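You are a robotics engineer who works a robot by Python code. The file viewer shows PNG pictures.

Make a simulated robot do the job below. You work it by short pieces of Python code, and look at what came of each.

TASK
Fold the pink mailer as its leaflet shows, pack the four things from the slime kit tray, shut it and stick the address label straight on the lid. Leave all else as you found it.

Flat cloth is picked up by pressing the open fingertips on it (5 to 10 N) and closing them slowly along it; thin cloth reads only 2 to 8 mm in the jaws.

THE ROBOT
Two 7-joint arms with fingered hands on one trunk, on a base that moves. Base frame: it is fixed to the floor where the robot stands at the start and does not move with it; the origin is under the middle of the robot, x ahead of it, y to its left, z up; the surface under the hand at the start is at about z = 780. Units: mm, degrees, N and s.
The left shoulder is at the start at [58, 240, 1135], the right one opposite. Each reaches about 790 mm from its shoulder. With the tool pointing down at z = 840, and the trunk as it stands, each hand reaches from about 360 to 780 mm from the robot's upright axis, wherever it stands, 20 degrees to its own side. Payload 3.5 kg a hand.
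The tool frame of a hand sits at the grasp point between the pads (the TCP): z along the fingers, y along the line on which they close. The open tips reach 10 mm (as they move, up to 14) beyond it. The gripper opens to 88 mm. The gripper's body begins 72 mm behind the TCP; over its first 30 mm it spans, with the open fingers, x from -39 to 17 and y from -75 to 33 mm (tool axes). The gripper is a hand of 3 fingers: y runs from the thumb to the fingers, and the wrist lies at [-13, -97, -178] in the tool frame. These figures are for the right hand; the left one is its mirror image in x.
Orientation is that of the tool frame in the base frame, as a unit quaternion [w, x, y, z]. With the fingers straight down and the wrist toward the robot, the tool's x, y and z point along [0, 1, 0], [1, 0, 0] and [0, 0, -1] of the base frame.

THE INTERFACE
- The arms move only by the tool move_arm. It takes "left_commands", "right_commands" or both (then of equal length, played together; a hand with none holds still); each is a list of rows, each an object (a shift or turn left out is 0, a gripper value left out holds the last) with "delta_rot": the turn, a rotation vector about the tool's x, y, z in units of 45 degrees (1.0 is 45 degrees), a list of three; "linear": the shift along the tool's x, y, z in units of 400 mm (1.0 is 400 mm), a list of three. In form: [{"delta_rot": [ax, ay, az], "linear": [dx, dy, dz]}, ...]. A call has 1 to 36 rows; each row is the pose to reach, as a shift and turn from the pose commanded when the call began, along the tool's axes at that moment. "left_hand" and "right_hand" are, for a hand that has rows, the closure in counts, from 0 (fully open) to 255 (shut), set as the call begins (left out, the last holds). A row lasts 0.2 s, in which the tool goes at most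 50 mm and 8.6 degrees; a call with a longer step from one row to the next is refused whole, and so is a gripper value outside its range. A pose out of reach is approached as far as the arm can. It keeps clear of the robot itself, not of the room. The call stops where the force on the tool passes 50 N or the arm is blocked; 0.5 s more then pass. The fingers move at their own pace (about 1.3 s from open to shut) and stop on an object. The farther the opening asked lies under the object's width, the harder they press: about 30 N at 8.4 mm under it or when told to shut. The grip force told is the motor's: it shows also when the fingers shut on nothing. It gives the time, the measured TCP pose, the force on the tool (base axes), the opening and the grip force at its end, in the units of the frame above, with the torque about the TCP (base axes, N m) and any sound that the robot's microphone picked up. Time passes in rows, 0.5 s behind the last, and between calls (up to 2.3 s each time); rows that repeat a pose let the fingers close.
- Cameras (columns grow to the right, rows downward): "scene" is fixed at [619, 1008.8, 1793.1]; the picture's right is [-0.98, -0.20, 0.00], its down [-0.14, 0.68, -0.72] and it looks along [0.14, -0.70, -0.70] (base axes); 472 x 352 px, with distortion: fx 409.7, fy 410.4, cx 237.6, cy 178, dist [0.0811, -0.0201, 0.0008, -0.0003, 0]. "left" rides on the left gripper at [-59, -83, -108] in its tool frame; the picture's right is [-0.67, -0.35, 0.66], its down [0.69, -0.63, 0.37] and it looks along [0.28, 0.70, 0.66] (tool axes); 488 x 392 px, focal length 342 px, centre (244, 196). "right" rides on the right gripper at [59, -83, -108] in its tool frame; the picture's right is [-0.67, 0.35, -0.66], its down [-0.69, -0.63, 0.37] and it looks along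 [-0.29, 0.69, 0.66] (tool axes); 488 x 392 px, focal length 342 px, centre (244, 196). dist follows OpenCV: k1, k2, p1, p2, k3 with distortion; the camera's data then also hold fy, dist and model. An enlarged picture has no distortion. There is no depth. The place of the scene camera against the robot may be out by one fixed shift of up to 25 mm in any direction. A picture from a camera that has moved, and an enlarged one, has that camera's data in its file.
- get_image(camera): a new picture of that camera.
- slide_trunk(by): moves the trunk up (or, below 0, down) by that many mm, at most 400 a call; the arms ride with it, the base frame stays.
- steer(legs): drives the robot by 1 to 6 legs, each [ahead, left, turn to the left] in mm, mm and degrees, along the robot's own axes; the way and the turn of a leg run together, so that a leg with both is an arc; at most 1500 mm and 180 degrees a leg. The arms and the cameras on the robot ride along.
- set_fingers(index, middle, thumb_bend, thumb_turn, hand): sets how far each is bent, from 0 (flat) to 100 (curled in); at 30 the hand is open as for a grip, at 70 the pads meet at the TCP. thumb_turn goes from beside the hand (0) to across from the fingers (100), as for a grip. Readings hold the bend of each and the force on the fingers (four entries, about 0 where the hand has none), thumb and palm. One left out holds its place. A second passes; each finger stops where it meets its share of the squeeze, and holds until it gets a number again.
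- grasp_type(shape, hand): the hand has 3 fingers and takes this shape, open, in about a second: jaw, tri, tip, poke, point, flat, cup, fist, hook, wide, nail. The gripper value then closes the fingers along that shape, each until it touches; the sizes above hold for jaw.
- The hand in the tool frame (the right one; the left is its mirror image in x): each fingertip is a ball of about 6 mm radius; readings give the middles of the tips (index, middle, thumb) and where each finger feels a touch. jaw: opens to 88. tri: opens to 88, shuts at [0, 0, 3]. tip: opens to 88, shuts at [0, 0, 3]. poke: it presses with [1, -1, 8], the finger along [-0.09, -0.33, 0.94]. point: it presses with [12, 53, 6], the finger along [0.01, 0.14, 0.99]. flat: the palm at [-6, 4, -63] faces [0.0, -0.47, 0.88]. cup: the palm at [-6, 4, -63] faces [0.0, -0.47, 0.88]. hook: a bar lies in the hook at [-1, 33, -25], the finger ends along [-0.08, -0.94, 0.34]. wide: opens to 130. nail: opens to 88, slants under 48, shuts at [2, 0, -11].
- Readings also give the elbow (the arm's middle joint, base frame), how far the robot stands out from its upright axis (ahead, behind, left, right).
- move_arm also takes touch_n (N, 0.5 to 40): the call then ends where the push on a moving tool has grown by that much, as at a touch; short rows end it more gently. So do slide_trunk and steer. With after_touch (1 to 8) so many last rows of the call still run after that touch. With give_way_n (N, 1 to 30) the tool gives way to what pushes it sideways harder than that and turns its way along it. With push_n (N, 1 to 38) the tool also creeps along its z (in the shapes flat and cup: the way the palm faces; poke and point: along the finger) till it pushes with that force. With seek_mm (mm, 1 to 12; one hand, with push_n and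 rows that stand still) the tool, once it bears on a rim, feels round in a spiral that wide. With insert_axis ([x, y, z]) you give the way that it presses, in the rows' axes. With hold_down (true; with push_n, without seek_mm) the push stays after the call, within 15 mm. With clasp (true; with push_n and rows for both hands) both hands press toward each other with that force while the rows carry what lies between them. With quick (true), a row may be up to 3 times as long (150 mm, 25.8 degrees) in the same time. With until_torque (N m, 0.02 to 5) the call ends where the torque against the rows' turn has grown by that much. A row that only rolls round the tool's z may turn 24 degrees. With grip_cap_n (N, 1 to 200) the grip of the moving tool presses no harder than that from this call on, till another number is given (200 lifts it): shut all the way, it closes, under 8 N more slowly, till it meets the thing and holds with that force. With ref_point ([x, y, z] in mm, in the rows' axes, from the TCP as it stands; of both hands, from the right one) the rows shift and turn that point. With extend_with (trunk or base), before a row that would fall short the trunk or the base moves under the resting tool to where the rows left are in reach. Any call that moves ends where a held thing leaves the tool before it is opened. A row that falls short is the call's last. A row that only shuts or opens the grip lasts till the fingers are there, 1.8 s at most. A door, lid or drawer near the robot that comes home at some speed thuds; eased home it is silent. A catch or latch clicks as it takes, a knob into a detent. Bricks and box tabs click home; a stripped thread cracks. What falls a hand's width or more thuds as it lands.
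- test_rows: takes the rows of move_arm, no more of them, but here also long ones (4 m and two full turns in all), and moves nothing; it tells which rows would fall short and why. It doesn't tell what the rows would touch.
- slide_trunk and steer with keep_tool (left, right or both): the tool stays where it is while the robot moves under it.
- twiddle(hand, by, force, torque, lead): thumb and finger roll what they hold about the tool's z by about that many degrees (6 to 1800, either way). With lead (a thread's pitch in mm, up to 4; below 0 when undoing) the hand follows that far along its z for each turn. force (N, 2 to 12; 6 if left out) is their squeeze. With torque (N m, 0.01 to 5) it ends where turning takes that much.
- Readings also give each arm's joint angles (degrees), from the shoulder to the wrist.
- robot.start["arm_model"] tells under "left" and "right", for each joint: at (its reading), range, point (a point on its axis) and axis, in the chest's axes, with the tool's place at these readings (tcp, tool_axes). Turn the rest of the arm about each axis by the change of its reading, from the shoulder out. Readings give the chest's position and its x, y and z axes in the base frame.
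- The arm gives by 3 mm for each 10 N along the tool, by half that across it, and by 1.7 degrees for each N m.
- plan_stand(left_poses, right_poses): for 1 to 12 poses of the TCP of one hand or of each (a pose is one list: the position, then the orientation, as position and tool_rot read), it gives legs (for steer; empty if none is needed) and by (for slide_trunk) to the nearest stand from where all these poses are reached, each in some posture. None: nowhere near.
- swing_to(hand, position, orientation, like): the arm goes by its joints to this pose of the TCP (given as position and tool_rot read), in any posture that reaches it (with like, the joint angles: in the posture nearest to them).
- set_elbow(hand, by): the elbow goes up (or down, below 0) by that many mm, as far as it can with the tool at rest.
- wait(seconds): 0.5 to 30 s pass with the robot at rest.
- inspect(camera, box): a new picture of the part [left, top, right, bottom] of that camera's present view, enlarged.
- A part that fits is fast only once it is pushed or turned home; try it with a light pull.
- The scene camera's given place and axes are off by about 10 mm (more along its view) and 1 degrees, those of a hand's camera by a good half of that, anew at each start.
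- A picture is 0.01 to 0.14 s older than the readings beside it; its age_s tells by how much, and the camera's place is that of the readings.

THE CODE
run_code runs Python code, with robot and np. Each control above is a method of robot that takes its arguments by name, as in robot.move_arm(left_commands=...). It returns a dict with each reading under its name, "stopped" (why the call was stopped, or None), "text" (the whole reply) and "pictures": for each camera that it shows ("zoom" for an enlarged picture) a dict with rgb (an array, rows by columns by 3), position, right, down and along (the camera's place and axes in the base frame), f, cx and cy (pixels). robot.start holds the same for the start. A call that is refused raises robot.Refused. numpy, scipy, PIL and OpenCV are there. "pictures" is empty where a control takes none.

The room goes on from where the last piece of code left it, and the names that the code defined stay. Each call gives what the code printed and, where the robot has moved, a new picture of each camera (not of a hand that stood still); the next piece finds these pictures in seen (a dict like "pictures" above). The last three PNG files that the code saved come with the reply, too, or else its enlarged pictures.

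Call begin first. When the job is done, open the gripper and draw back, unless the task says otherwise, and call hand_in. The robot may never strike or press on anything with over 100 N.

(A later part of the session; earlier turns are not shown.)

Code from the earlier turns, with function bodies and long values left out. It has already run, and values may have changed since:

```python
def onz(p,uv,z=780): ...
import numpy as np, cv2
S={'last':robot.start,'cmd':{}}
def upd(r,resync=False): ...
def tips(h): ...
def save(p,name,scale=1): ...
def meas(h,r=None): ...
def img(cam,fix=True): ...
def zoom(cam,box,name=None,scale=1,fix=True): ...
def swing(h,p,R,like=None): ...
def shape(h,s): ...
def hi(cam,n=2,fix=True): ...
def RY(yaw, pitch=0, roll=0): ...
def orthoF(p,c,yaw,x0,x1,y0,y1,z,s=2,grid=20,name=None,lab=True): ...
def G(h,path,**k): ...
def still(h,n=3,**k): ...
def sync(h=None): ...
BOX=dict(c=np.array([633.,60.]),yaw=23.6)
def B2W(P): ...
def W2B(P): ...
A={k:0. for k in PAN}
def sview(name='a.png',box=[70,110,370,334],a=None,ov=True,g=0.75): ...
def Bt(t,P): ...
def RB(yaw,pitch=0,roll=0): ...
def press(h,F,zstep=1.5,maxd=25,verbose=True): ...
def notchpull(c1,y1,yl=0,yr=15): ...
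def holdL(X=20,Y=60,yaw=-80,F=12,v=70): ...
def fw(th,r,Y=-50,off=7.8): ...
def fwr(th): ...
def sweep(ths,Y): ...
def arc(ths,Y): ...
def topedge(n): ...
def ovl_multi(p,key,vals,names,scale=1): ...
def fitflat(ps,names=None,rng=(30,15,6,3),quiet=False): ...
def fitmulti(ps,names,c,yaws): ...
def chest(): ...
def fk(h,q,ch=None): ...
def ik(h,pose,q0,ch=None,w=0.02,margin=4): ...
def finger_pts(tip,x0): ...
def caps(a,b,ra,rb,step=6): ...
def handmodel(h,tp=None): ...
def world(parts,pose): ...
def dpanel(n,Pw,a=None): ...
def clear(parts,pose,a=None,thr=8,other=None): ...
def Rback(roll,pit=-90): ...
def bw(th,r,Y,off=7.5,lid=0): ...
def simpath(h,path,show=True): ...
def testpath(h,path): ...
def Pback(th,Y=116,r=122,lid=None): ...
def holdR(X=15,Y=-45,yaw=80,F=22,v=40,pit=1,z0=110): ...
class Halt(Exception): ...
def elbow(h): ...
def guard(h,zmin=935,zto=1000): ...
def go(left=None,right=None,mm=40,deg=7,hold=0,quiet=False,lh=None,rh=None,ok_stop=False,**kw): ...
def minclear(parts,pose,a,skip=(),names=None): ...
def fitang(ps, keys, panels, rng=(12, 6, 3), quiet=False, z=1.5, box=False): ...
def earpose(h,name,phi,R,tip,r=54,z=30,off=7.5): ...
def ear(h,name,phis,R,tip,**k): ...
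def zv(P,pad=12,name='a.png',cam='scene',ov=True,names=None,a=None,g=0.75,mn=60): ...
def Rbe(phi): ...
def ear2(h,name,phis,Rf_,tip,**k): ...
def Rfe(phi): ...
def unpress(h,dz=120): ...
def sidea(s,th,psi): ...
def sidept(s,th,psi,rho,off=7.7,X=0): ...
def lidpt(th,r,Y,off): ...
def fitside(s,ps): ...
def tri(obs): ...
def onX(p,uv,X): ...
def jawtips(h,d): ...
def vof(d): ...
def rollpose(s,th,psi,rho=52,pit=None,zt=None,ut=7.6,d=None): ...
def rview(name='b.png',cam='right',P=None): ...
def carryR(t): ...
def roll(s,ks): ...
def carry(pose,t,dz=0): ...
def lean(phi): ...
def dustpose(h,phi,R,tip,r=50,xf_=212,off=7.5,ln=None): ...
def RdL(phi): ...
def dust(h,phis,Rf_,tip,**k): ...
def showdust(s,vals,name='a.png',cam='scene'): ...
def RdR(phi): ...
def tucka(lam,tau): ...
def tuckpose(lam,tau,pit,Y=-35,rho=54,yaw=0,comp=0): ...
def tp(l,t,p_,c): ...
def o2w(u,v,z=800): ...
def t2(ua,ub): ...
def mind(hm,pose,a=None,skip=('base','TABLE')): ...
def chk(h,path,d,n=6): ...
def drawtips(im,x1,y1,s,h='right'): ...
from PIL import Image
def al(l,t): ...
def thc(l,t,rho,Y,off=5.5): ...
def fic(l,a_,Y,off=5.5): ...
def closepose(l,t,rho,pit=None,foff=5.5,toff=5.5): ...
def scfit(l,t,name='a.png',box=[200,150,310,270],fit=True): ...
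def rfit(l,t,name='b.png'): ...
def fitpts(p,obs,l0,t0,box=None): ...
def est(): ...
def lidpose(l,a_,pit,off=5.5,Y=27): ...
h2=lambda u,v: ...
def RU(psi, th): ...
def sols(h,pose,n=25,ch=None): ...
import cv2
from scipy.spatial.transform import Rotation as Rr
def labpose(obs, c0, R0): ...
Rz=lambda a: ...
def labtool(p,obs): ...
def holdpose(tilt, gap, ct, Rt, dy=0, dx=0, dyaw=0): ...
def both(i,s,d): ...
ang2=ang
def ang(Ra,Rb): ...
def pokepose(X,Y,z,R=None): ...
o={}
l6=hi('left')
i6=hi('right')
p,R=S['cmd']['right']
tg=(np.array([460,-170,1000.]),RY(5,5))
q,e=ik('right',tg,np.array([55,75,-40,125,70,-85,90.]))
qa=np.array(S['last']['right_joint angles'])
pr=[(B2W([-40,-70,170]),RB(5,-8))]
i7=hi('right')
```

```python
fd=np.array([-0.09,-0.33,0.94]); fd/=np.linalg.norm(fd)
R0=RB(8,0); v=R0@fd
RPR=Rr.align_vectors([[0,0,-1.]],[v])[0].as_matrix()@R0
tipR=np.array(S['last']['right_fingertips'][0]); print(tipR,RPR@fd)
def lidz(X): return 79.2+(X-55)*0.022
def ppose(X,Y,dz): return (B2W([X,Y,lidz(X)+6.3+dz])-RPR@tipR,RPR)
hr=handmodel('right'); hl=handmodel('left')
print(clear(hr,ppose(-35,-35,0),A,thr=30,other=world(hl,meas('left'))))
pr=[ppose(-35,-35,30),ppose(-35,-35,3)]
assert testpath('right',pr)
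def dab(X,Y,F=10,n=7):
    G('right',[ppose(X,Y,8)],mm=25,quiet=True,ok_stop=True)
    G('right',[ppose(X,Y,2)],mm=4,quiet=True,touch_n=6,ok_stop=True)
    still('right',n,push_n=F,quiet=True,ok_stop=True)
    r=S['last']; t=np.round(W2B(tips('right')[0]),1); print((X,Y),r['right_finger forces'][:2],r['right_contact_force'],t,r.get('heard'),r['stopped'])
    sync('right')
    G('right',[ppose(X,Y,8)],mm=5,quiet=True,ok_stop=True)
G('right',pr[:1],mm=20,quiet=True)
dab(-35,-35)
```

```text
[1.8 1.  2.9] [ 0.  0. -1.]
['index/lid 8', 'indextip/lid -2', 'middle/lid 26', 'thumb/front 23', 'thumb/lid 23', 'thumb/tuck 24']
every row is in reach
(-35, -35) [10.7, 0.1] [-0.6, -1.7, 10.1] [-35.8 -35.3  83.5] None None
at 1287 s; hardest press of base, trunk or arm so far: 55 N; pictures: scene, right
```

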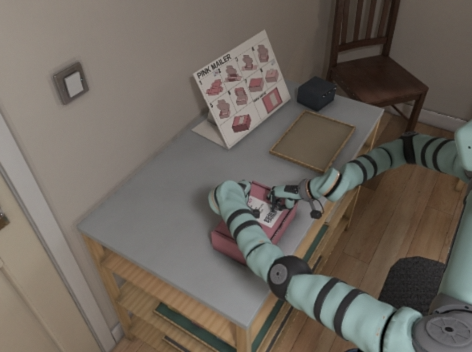

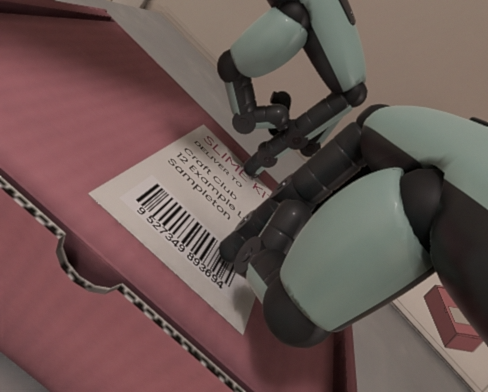

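```python
G('right',[ppose(-35,-60,40)],mm=15,quiet=True)
sync('left')
still('left',7,push_n=10,quiet=True,ok_stop=True); print(S['last']['left_finger forces'])
sync('left'); p,R=S['cmd']['left']
G('left',[(p+[0,0,10],R)],mm=3,quiet=True,ok_stop=True)
pl=[(p+[0,20,60],R),(B2W([20,200,200]),RB(-50,12)),(np.array([440,420,1020.]),RY(-25,10))]
assert testpath('left',pl)
G('left',pl,mm=30,quiet=True)
pts=[(-51,-50),(-51,-20),(-51,9),(-26,9),(-26,-20),(-26,-50),(-1,-50),(-1,-20),(-1,9),(24,9),(24,-20),(24,-50),(48,-50),(48,-20),(48,9)]
assert testpath('right',[ppose(X,Y,5) for X,Y in pts])
for X,Y in pts[:6]: dab(X,Y)
print(elbow('right'))
sview('a.png',[215,170,305,260],ov=False)
```

```text
[10.0, 0.1, 0.1, 0.0, 0.0, 0.0]
every row is in reach
every row is in reach
(-51, -50) [10.2, 0.0] [0.0, 0.1, 10.6] [-51.4 -48.6  81.9] None None
(-51, -20) [8.8, 0.1] [-1.2, 0.9, 9.6] [-52.4 -19.3  83.1] None None
(-51, 9) [7.8, 0.1] [-0.1, -2.0, 8.1] [-53.3   8.2  83.2] None None
(-26, 9) [9.9, 0.0] [-1.0, 0.7, 9.7] [-25.9   9.5  82.5] None None
(-26, -20) [9.6, 0.0] [0.7, -1.3, 9.9] [-27.6 -21.3  82. ] None None
(-26, -50) [9.9, 0.0] [0.3, 2.4, 9.4] [-25.8 -49.   83.3] None None
[ 177.8 -260.9 1002.4]
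at 1324 s; hardest press of base, trunk or arm so far: 55 N; pictures: scene, right, left, a.png
```

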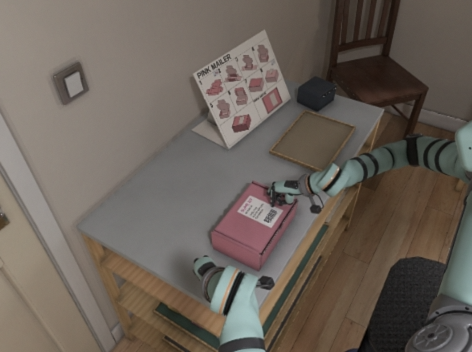

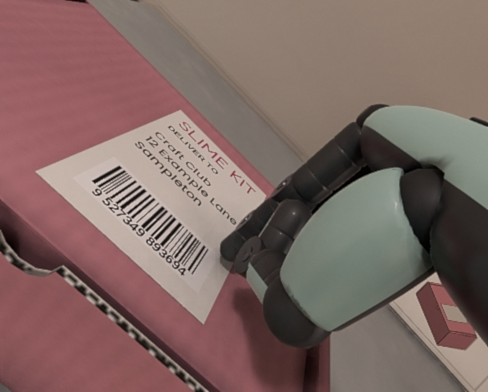

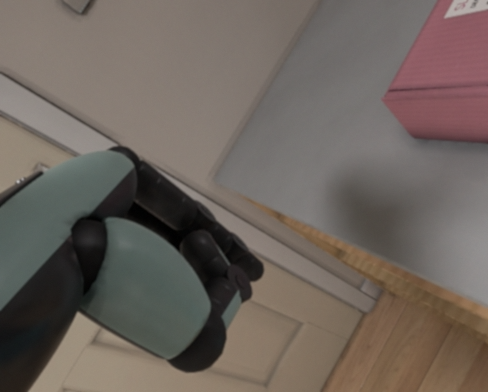

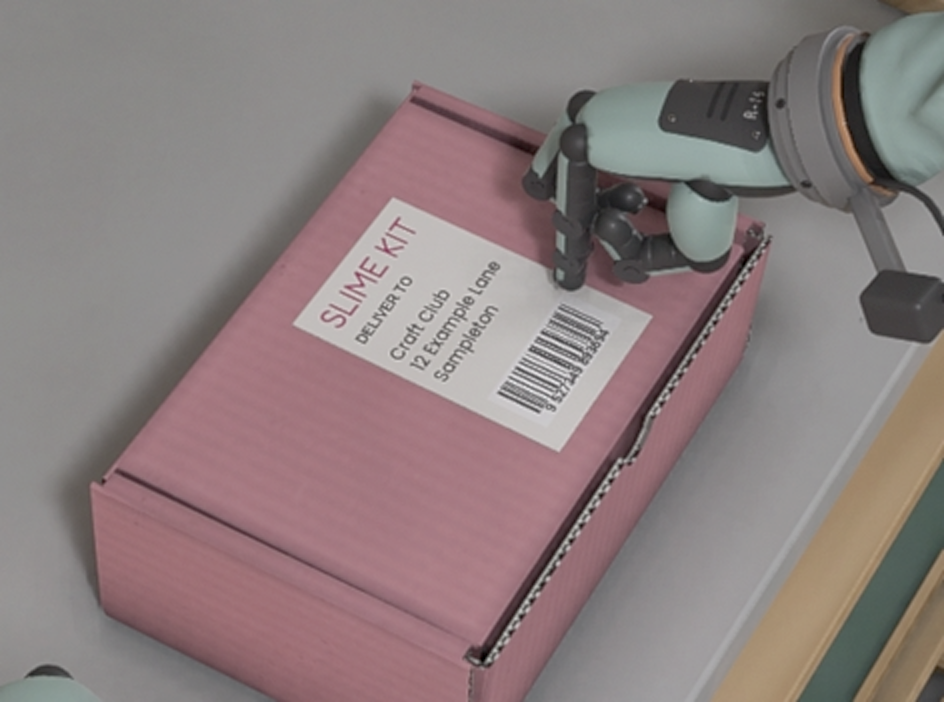

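```python
for X,Y in pts[6:]: dab(X,Y)
dab(-1,-20,F=14,n=10)
pr=[ppose(-10,-30,50),(B2W([-40,-65,215]),RB(8,-18))]
assert testpath('right',pr)
G('right',pr,mm=25,hold=2)
i8=hi('right')
orthoF(i8,BOX['c'],BOX['yaw'],-100,100,-140,140,858.5,s=3.4,name='a.png')
sview('b.png',[200,165,310,280],ov=False)
```

```text
(-1, -50) [8.7, 0.0] [-0.3, 1.4, 9.5] [ -1.6 -48.8  84.1] None None
(-1, -20) [9.9, 0.0] [-0.1, 0.6, 9.8] [ -4.3 -20.5  83.2] None None
(-1, 9) [9.5, 0.0] [-0.3, -0.3, 9.4] [-1.3  8.3 84.2] None None
(24, 9) [10.0, 0.1] [0.6, -1.2, 9.6] [23.6 10.8 83.2] None None
(24, -20) [9.7, 0.0] [0.6, -0.3, 9.7] [ 21.6 -20.4  83.8] None None
(24, -50) [9.8, 0.1] [-1.5, -0.8, 10.4] [ 22.7 -48.8  84.2] None None
(48, -50) [9.7, 0.0] [-0.5, -1.3, 9.3] [ 46.8 -50.9  85. ] None None
(48, -20) [8.9, 0.1] [-3.8, 0.2, 9.7] [ 44.9 -19.3  85.8] None None
(48, 9) [9.7, 0.1] [-0.3, -2.1, 9.9] [47.4  8.9 85.6] None None
(-1, -20) [13.6, 0.0] [0.4, -2.2, 14.3] [ -2.2 -19.4  84.4] None None
every row is in reach
t=1372.0
  r p=[467.5  19.2 993.1] e=[-0.5  0.  -1.5] F=[-0.7  0.1 -0.3] w=0.1 ff=[0.0, 0.0, 0.0, 0.0, 0.1, 0.0]
  hardest press of base, trunk or arm so far: 55 N
  stops so far: 3
at 1372 s; hardest press of base, trunk or arm so far: 55 N; pictures: scene, right, a.png, b.png
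```

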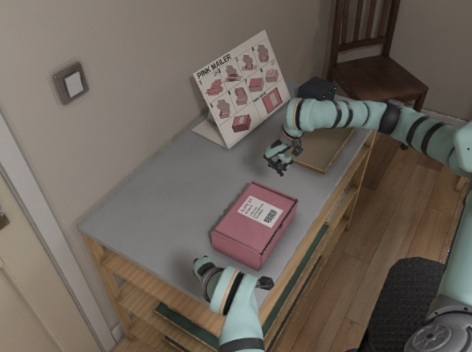

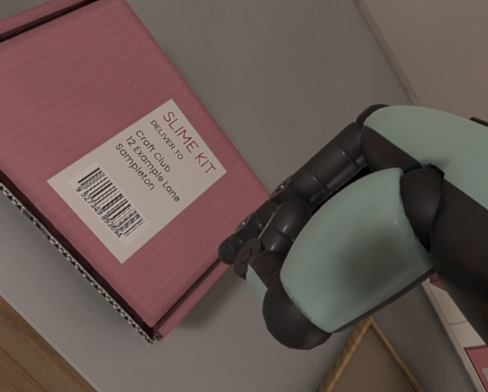

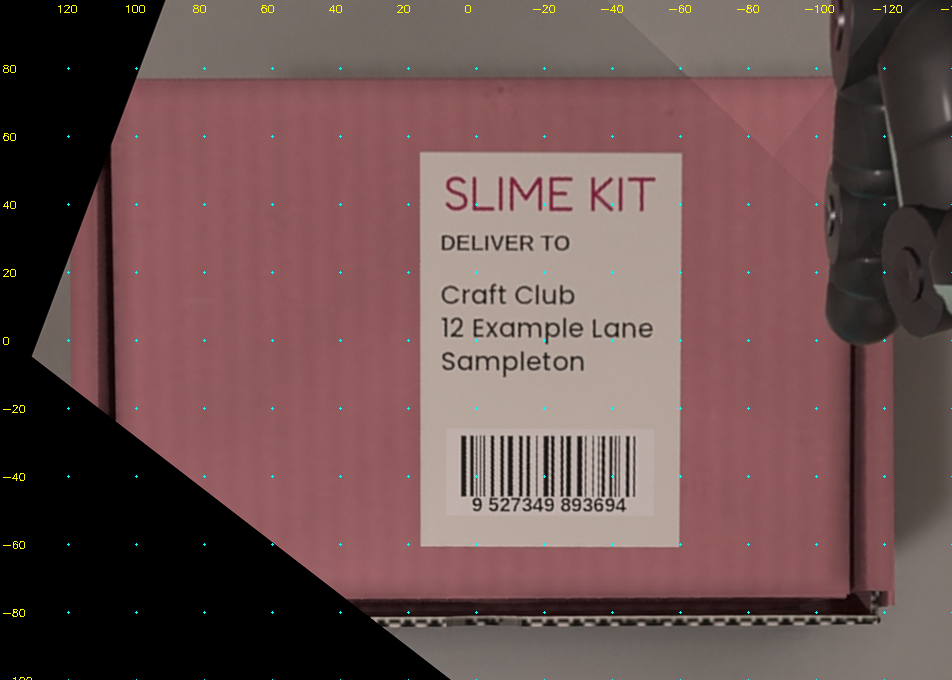

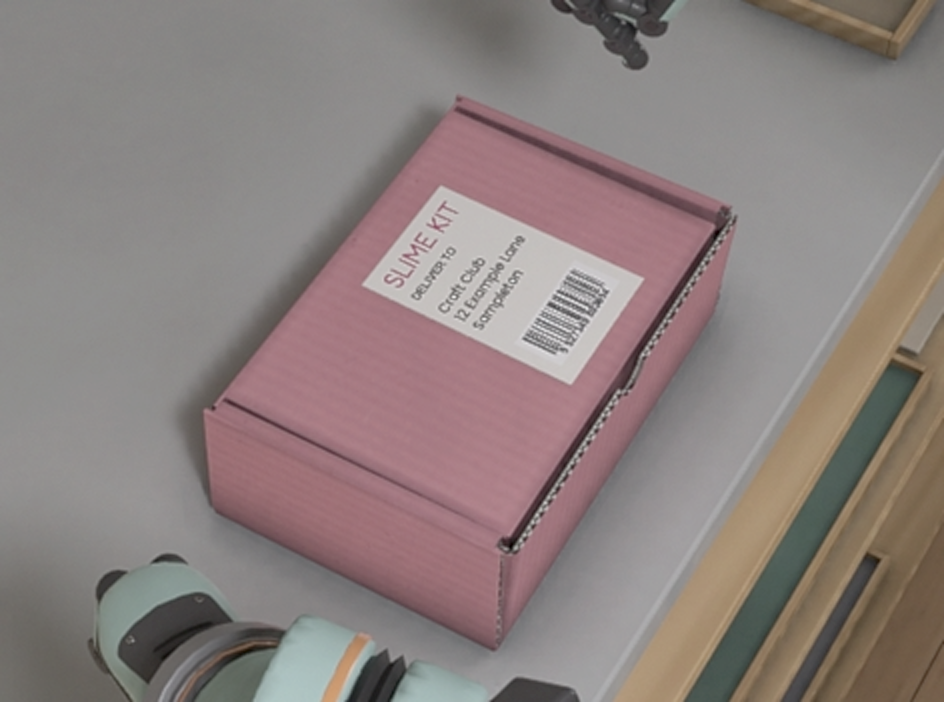

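```python
sA=zoom('scene',[215,170,305,260])
G('right',[ppose(-1,-22,40),ppose(-1,-22,8)],mm=25,quiet=True)
G('right',[ppose(-1,-22,2)],mm=4,quiet=True,touch_n=5,ok_stop=True)
still('right',6,push_n=4,quiet=True,ok_stop=True); sync('right')
iA=img('right')
p,R=S['cmd']['right']
G('right',[(p+[0,6,0],R)],mm=1,push_n=4,ok_stop=True)
print(np.round(W2B(tips('right')[0]),1))
iB=img('right')
sync('right'); p,R=S['cmd']['right']
G('right',[(p+[0,0,10],R)],mm=4,quiet=True,ok_stop=True)
G('right',[ppose(-10,-30,50),(B2W([-40,-65,215]),RB(8,-18))],mm=25,hold=2,quiet=True)
sB=zoom('scene',[215,170,305,260])
d=np.abs(sA['rgb'].astype(int)-sB['rgb'].astype(int)).sum(2)
Image.fromarray(np.clip(d*2,0,255).astype('uint8')).resize((944,702)).save('a.png')
i9=hi('right')
orthoF(i9,BOX['c'],BOX['yaw'],-100,100,-140,140,858.5,s=3.4,name='b.png')
```

```text
[right off target by 2.2 mm 0.2 deg]
t=1378.5
  r p=[505.4  66.1 865.9] e=[0. 0. 0.] F=[ 0.5 -1.   4.2] w=0.1 ff=[4.3, 0.0, 0.0, 0.1, 0.1, 0.0]
  right_touch: [[1.6, 4.3, 9.0], None, None]
  hardest press of base, trunk or arm so far: 55 N
  stops so far: 3
[  2.  -16.7  84.5]
at 1383 s; hardest press of base, trunk or arm so far: 55 N; pictures: scene, a.png, b.png
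```

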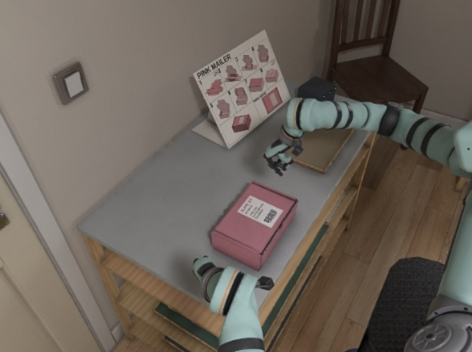

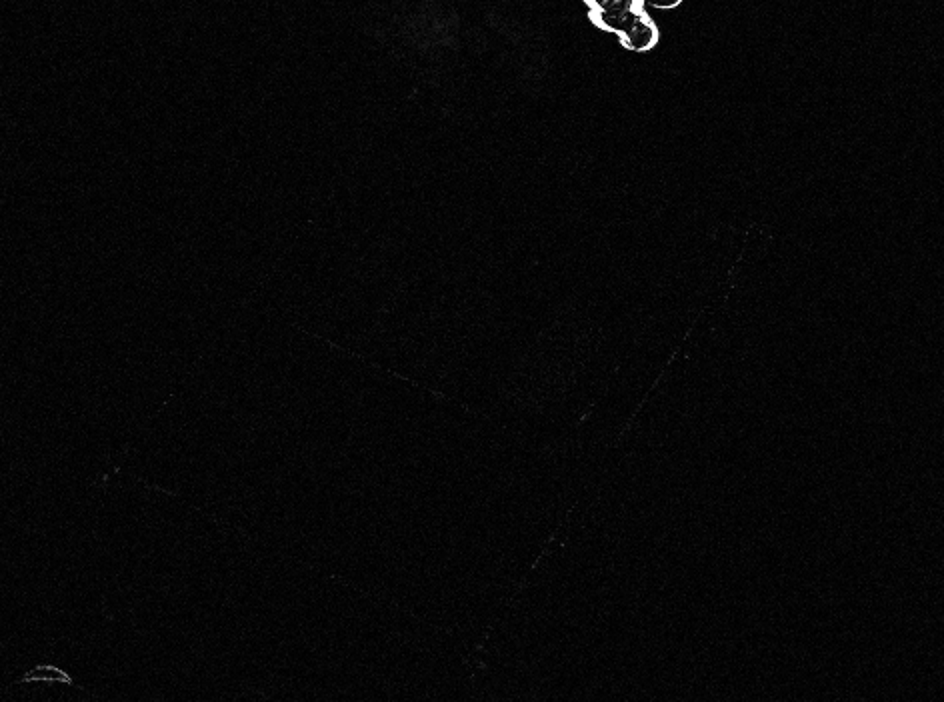

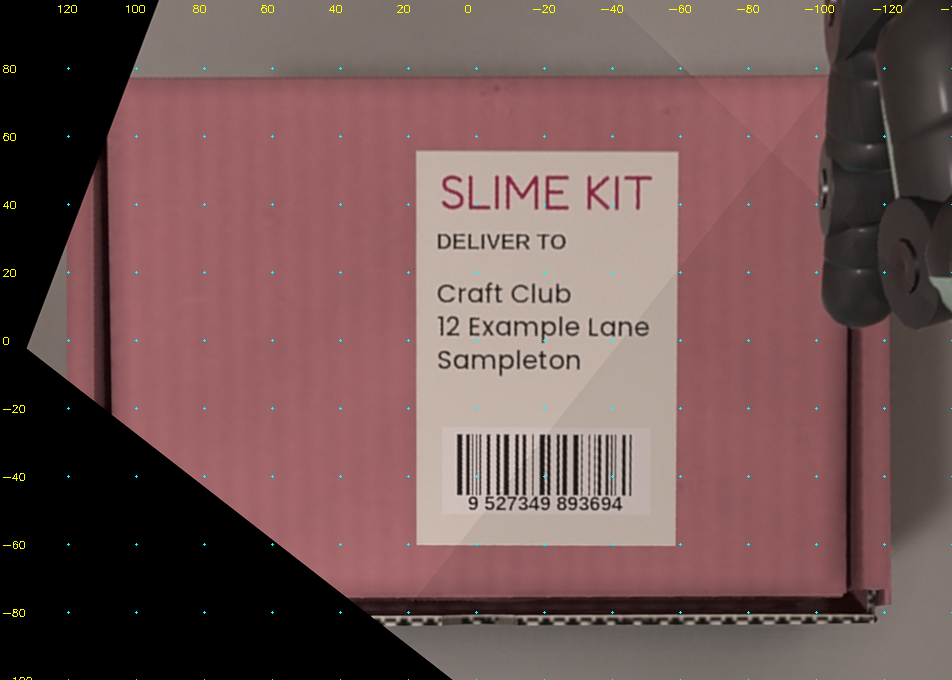

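```python
def shift_check():
    s=zoom('scene',[215,170,305,260])
    a=cv2.cvtColor(sA['rgb'],cv2.COLOR_RGB2GRAY).astype('f4'); b=cv2.cvtColor(s['rgb'],cv2.COLOR_RGB2GRAY).astype('f4')
    out=[]
    for sl in ((slice(215,310),slice(30,130)),(slice(135,180),slice(135,190))):
        out.append(np.round(cv2.phaseCorrelate(a[sl],b[sl])[0],2))
    return out
G('right',[ppose(20,-22,40)],mm=25,quiet=True)
for Y in (-20,7,-48):
    G('right',[ppose(49,Y,8)],mm=20,quiet=True)
    G('right',[ppose(49,Y,2)],mm=4,quiet=True,touch_n=5,ok_stop=True)
    still('right',4,push_n=5,quiet=True,ok_stop=True); sync('right')
    p,R=S['cmd']['right']
    G('right',[(p+Rz(BOX['yaw'])@[-99,0,-2.2],R)],mm=4,push_n=5,ok_stop=True,quiet=True)
    r=S['last']; print(Y,r['right_finger forces'][0],r['right_contact_force'],np.round(W2B(tips('right')[0]),1),r['stopped'])
    sync('right'); p,R=S['cmd']['right']
    G('right',[(p+[0,0,12],R)],mm=4,quiet=True,ok_stop=True)
    sc=shift_check(); print(sc)
    if np.abs(sc[0]).max()>1.5: break
G('right',[ppose(-30,-40,50),(B2W([-40,-65,215]),RB(8,-18))],mm=25,hold=2,quiet=True)
print(shift_check())
i9=hi('right')
orthoF(i9,BOX['c'],BOX['yaw'],-100,100,-140,140,858.5,s=3.4,name='b.png')
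```

```text
-20 4.1 [1.0, -0.4, 4.6] [-50.2 -19.5  81.2] None
[array([ 0. , -0.1]), array([0. , 0.5])]
7 3.0 [0.5, -0.6, 3.7] [-47.    7.   82.6] None
[array([ 0.1, -0. ]), array([-0. ,  0.5])]
-48 3.1 [1.8, -0.3, 3.1] [-51.5 -48.2  82.2] None
[array([0.2, 0.1]), array([0.1, 0.6])]
[array([0.2, 0. ]), array([0.1, 0.6])]
at 1420 s; hardest press of base, trunk or arm so far: 55 N; pictures: scene, b.png
```

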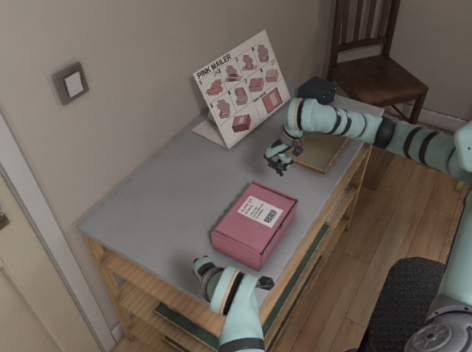

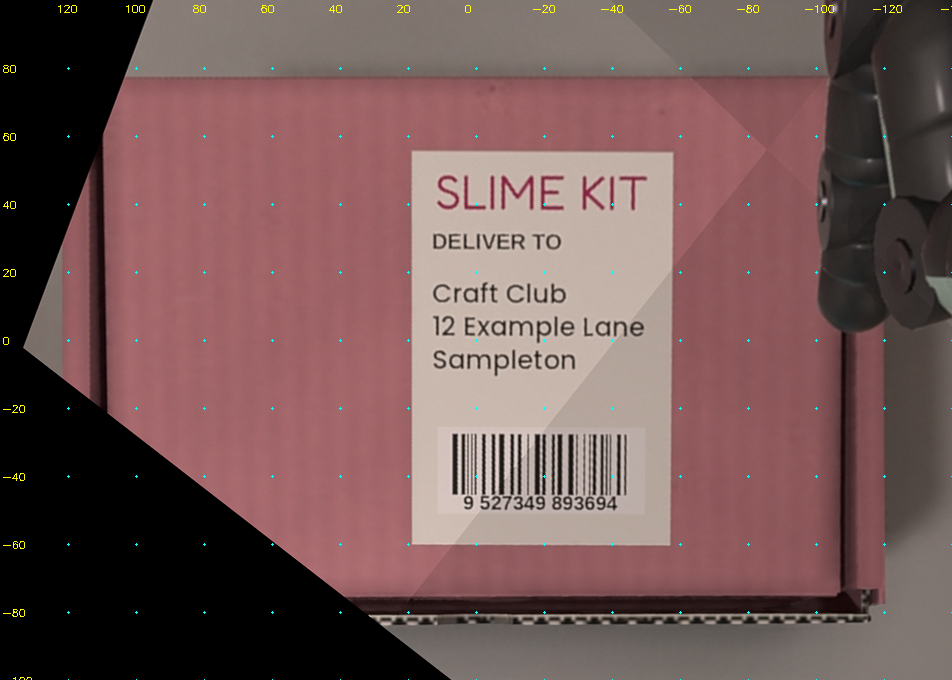

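```python
pr=[(np.array([450,-130,1020.]),RY(0,10))]
assert testpath('right',pr); G('right',pr,mm=30,quiet=True)
shape('right','jaw'); shape('left','jaw')
go(left=[S['cmd']['left']],right=[S['cmd']['right']],lh=0,rh=0,hold=5,grip_cap_n=200)
r=upd(robot.steer(legs=[[-220,0,0]]),True); print(r['stopped'],meas('left')[0],meas('right')[0])
sC=zoom('scene',[215,170,305,260])
r=upd(robot.wait(seconds=25)); print(r.get('heard'),r['left_gripper_width'],r['right_gripper_width'])
sD=zoom('scene',[215,170,305,260])
print('change over 25 s',np.percentile(np.abs(sC['rgb'].astype(int)-sD['rgb'].astype(int)).sum(2),[50,99,99.9]))
now=robot.get_image(camera='scene')['pictures']['scene']['rgb']; st0=robot.start['pictures']['scene']['rgb']
Image.fromarray(np.hstack([st0,now])).resize((1888,704)).save('a.png')
save(sD,'b.png',2)
sview('c.png',[180,20,400,190],ov=False)
```

```text
every row is in reach
t=1425.8
  l p=[ 438.   419.9 1019.1] e=[-1.8  0.1 -0.3] F=[0.1 0.1 0. ] w=88.1 ff=[0.1, 0.0, 0.1, 0.0, 0.0, 0.0]
  r p=[ 449.1 -131.1 1018. ] e=[-0.7 -0.9 -1.7] F=[-0.2  0.1 -0.1] w=81.5 ff=[0.0, 0.0, 0.1, 0.1, 0.1, 0.0]
  hardest press of base, trunk or arm so far: 55 N
  stops so far: 3
None [ 220.5  418.  1020.3] [ 228.  -132.  1018.9]
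None 88.1 81.5
change over 25 s [2. 7. 9.]
at 1455 s; hardest press of base, trunk or arm so far: 55 N; pictures: scene, right, left, a.png, b.png, c.png
```

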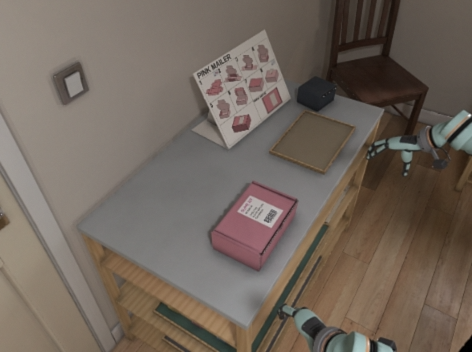

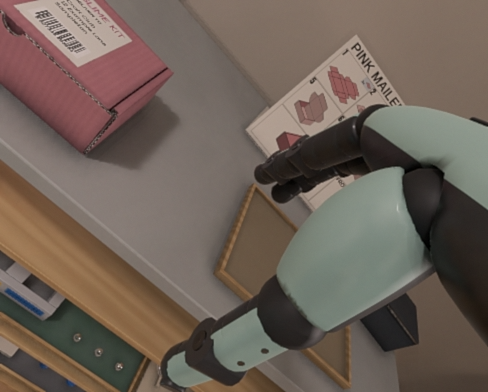

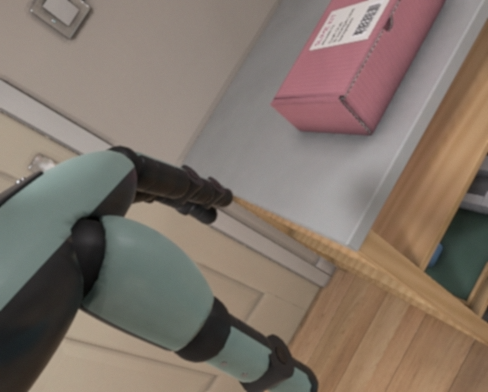

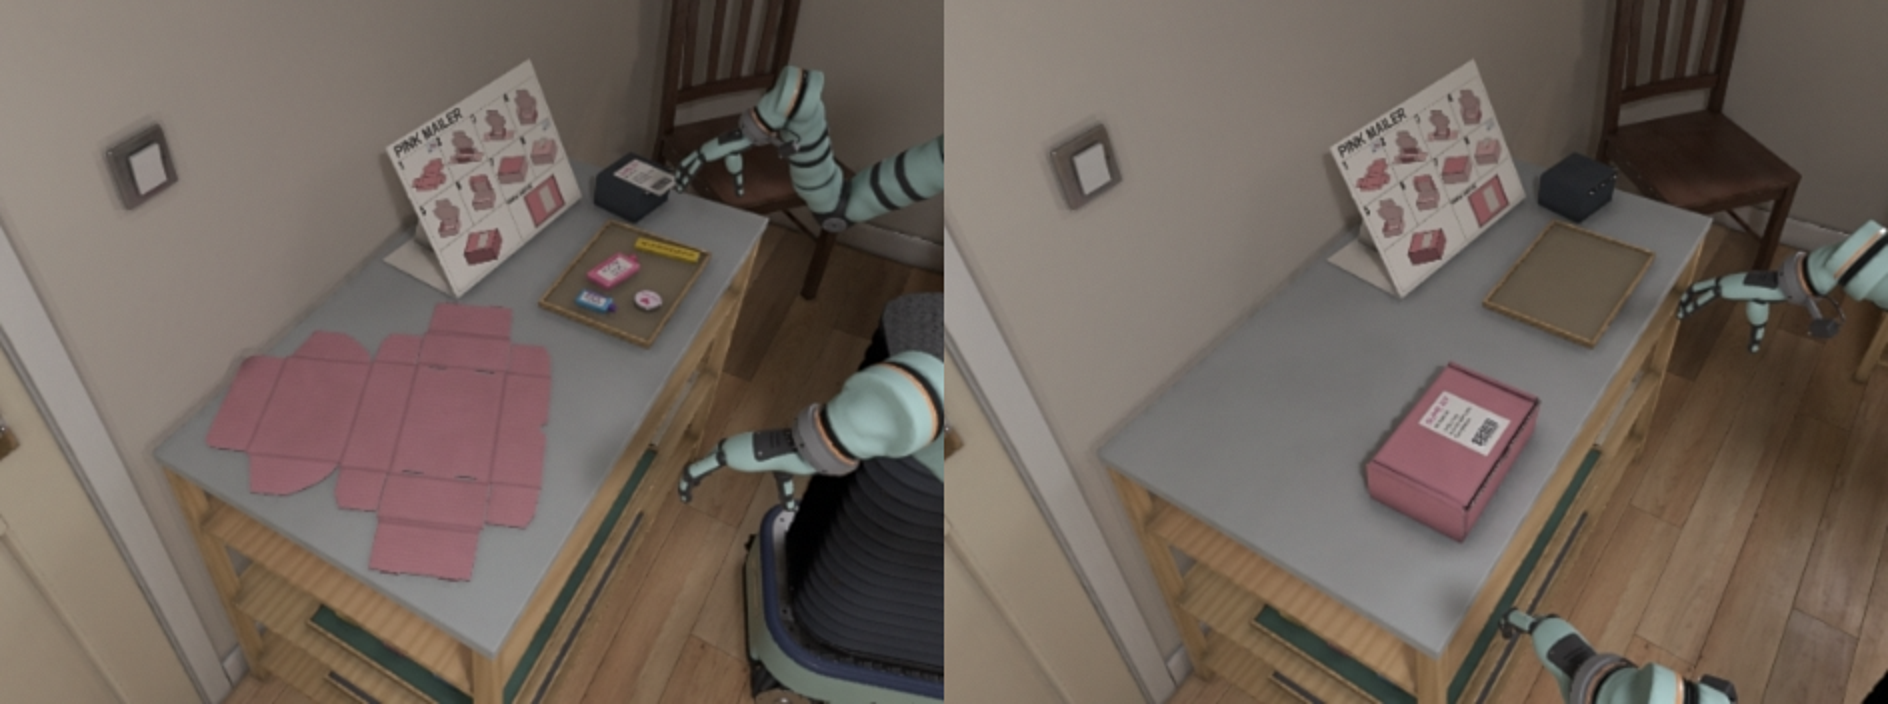

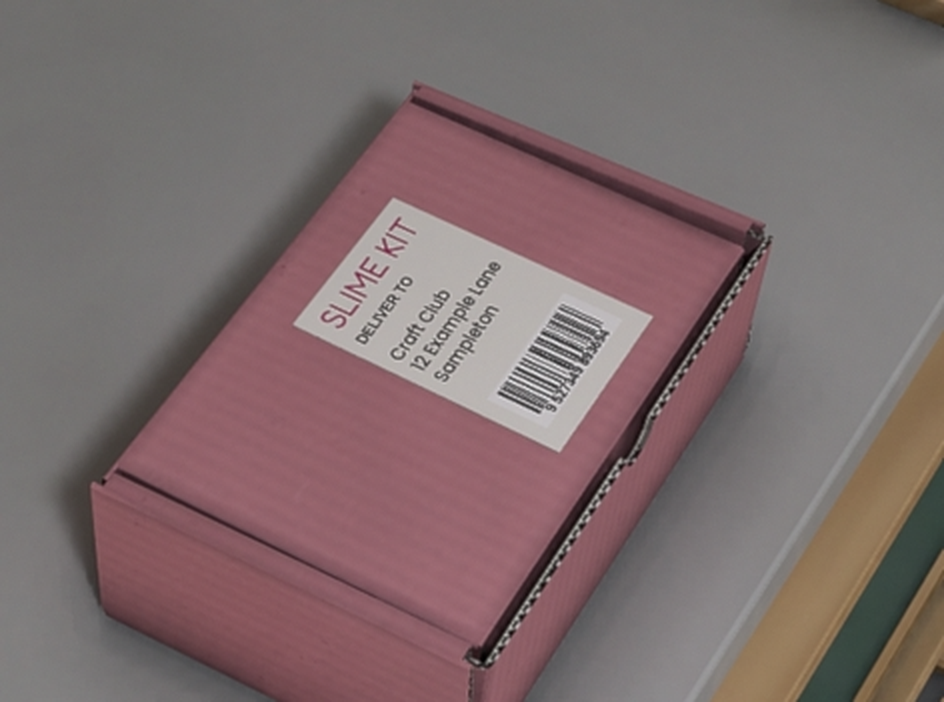

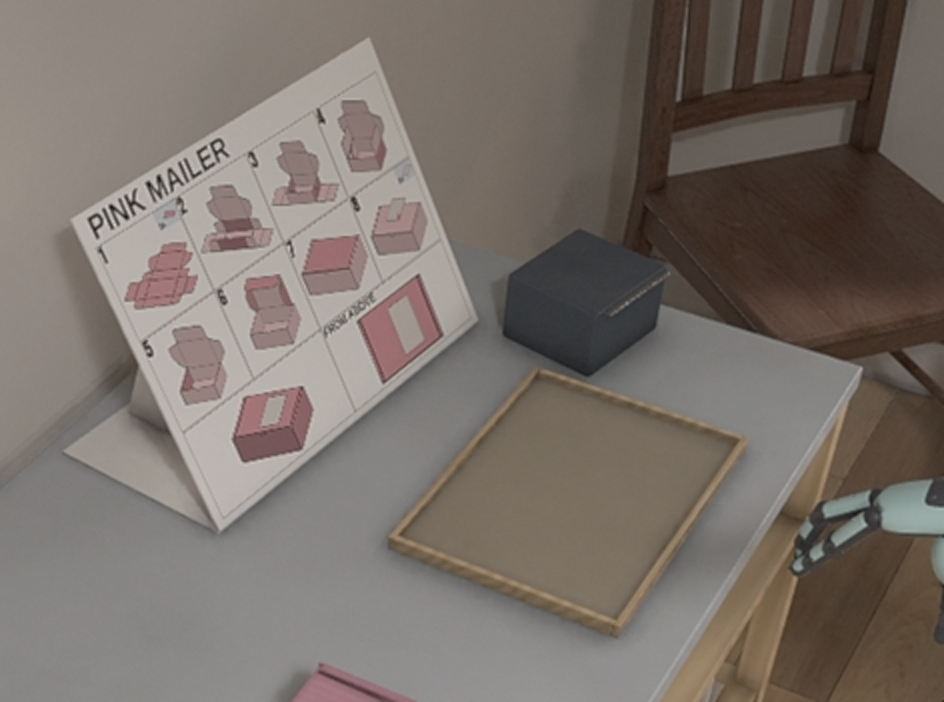

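Request:
hand_in()

```text
Handed in.
```

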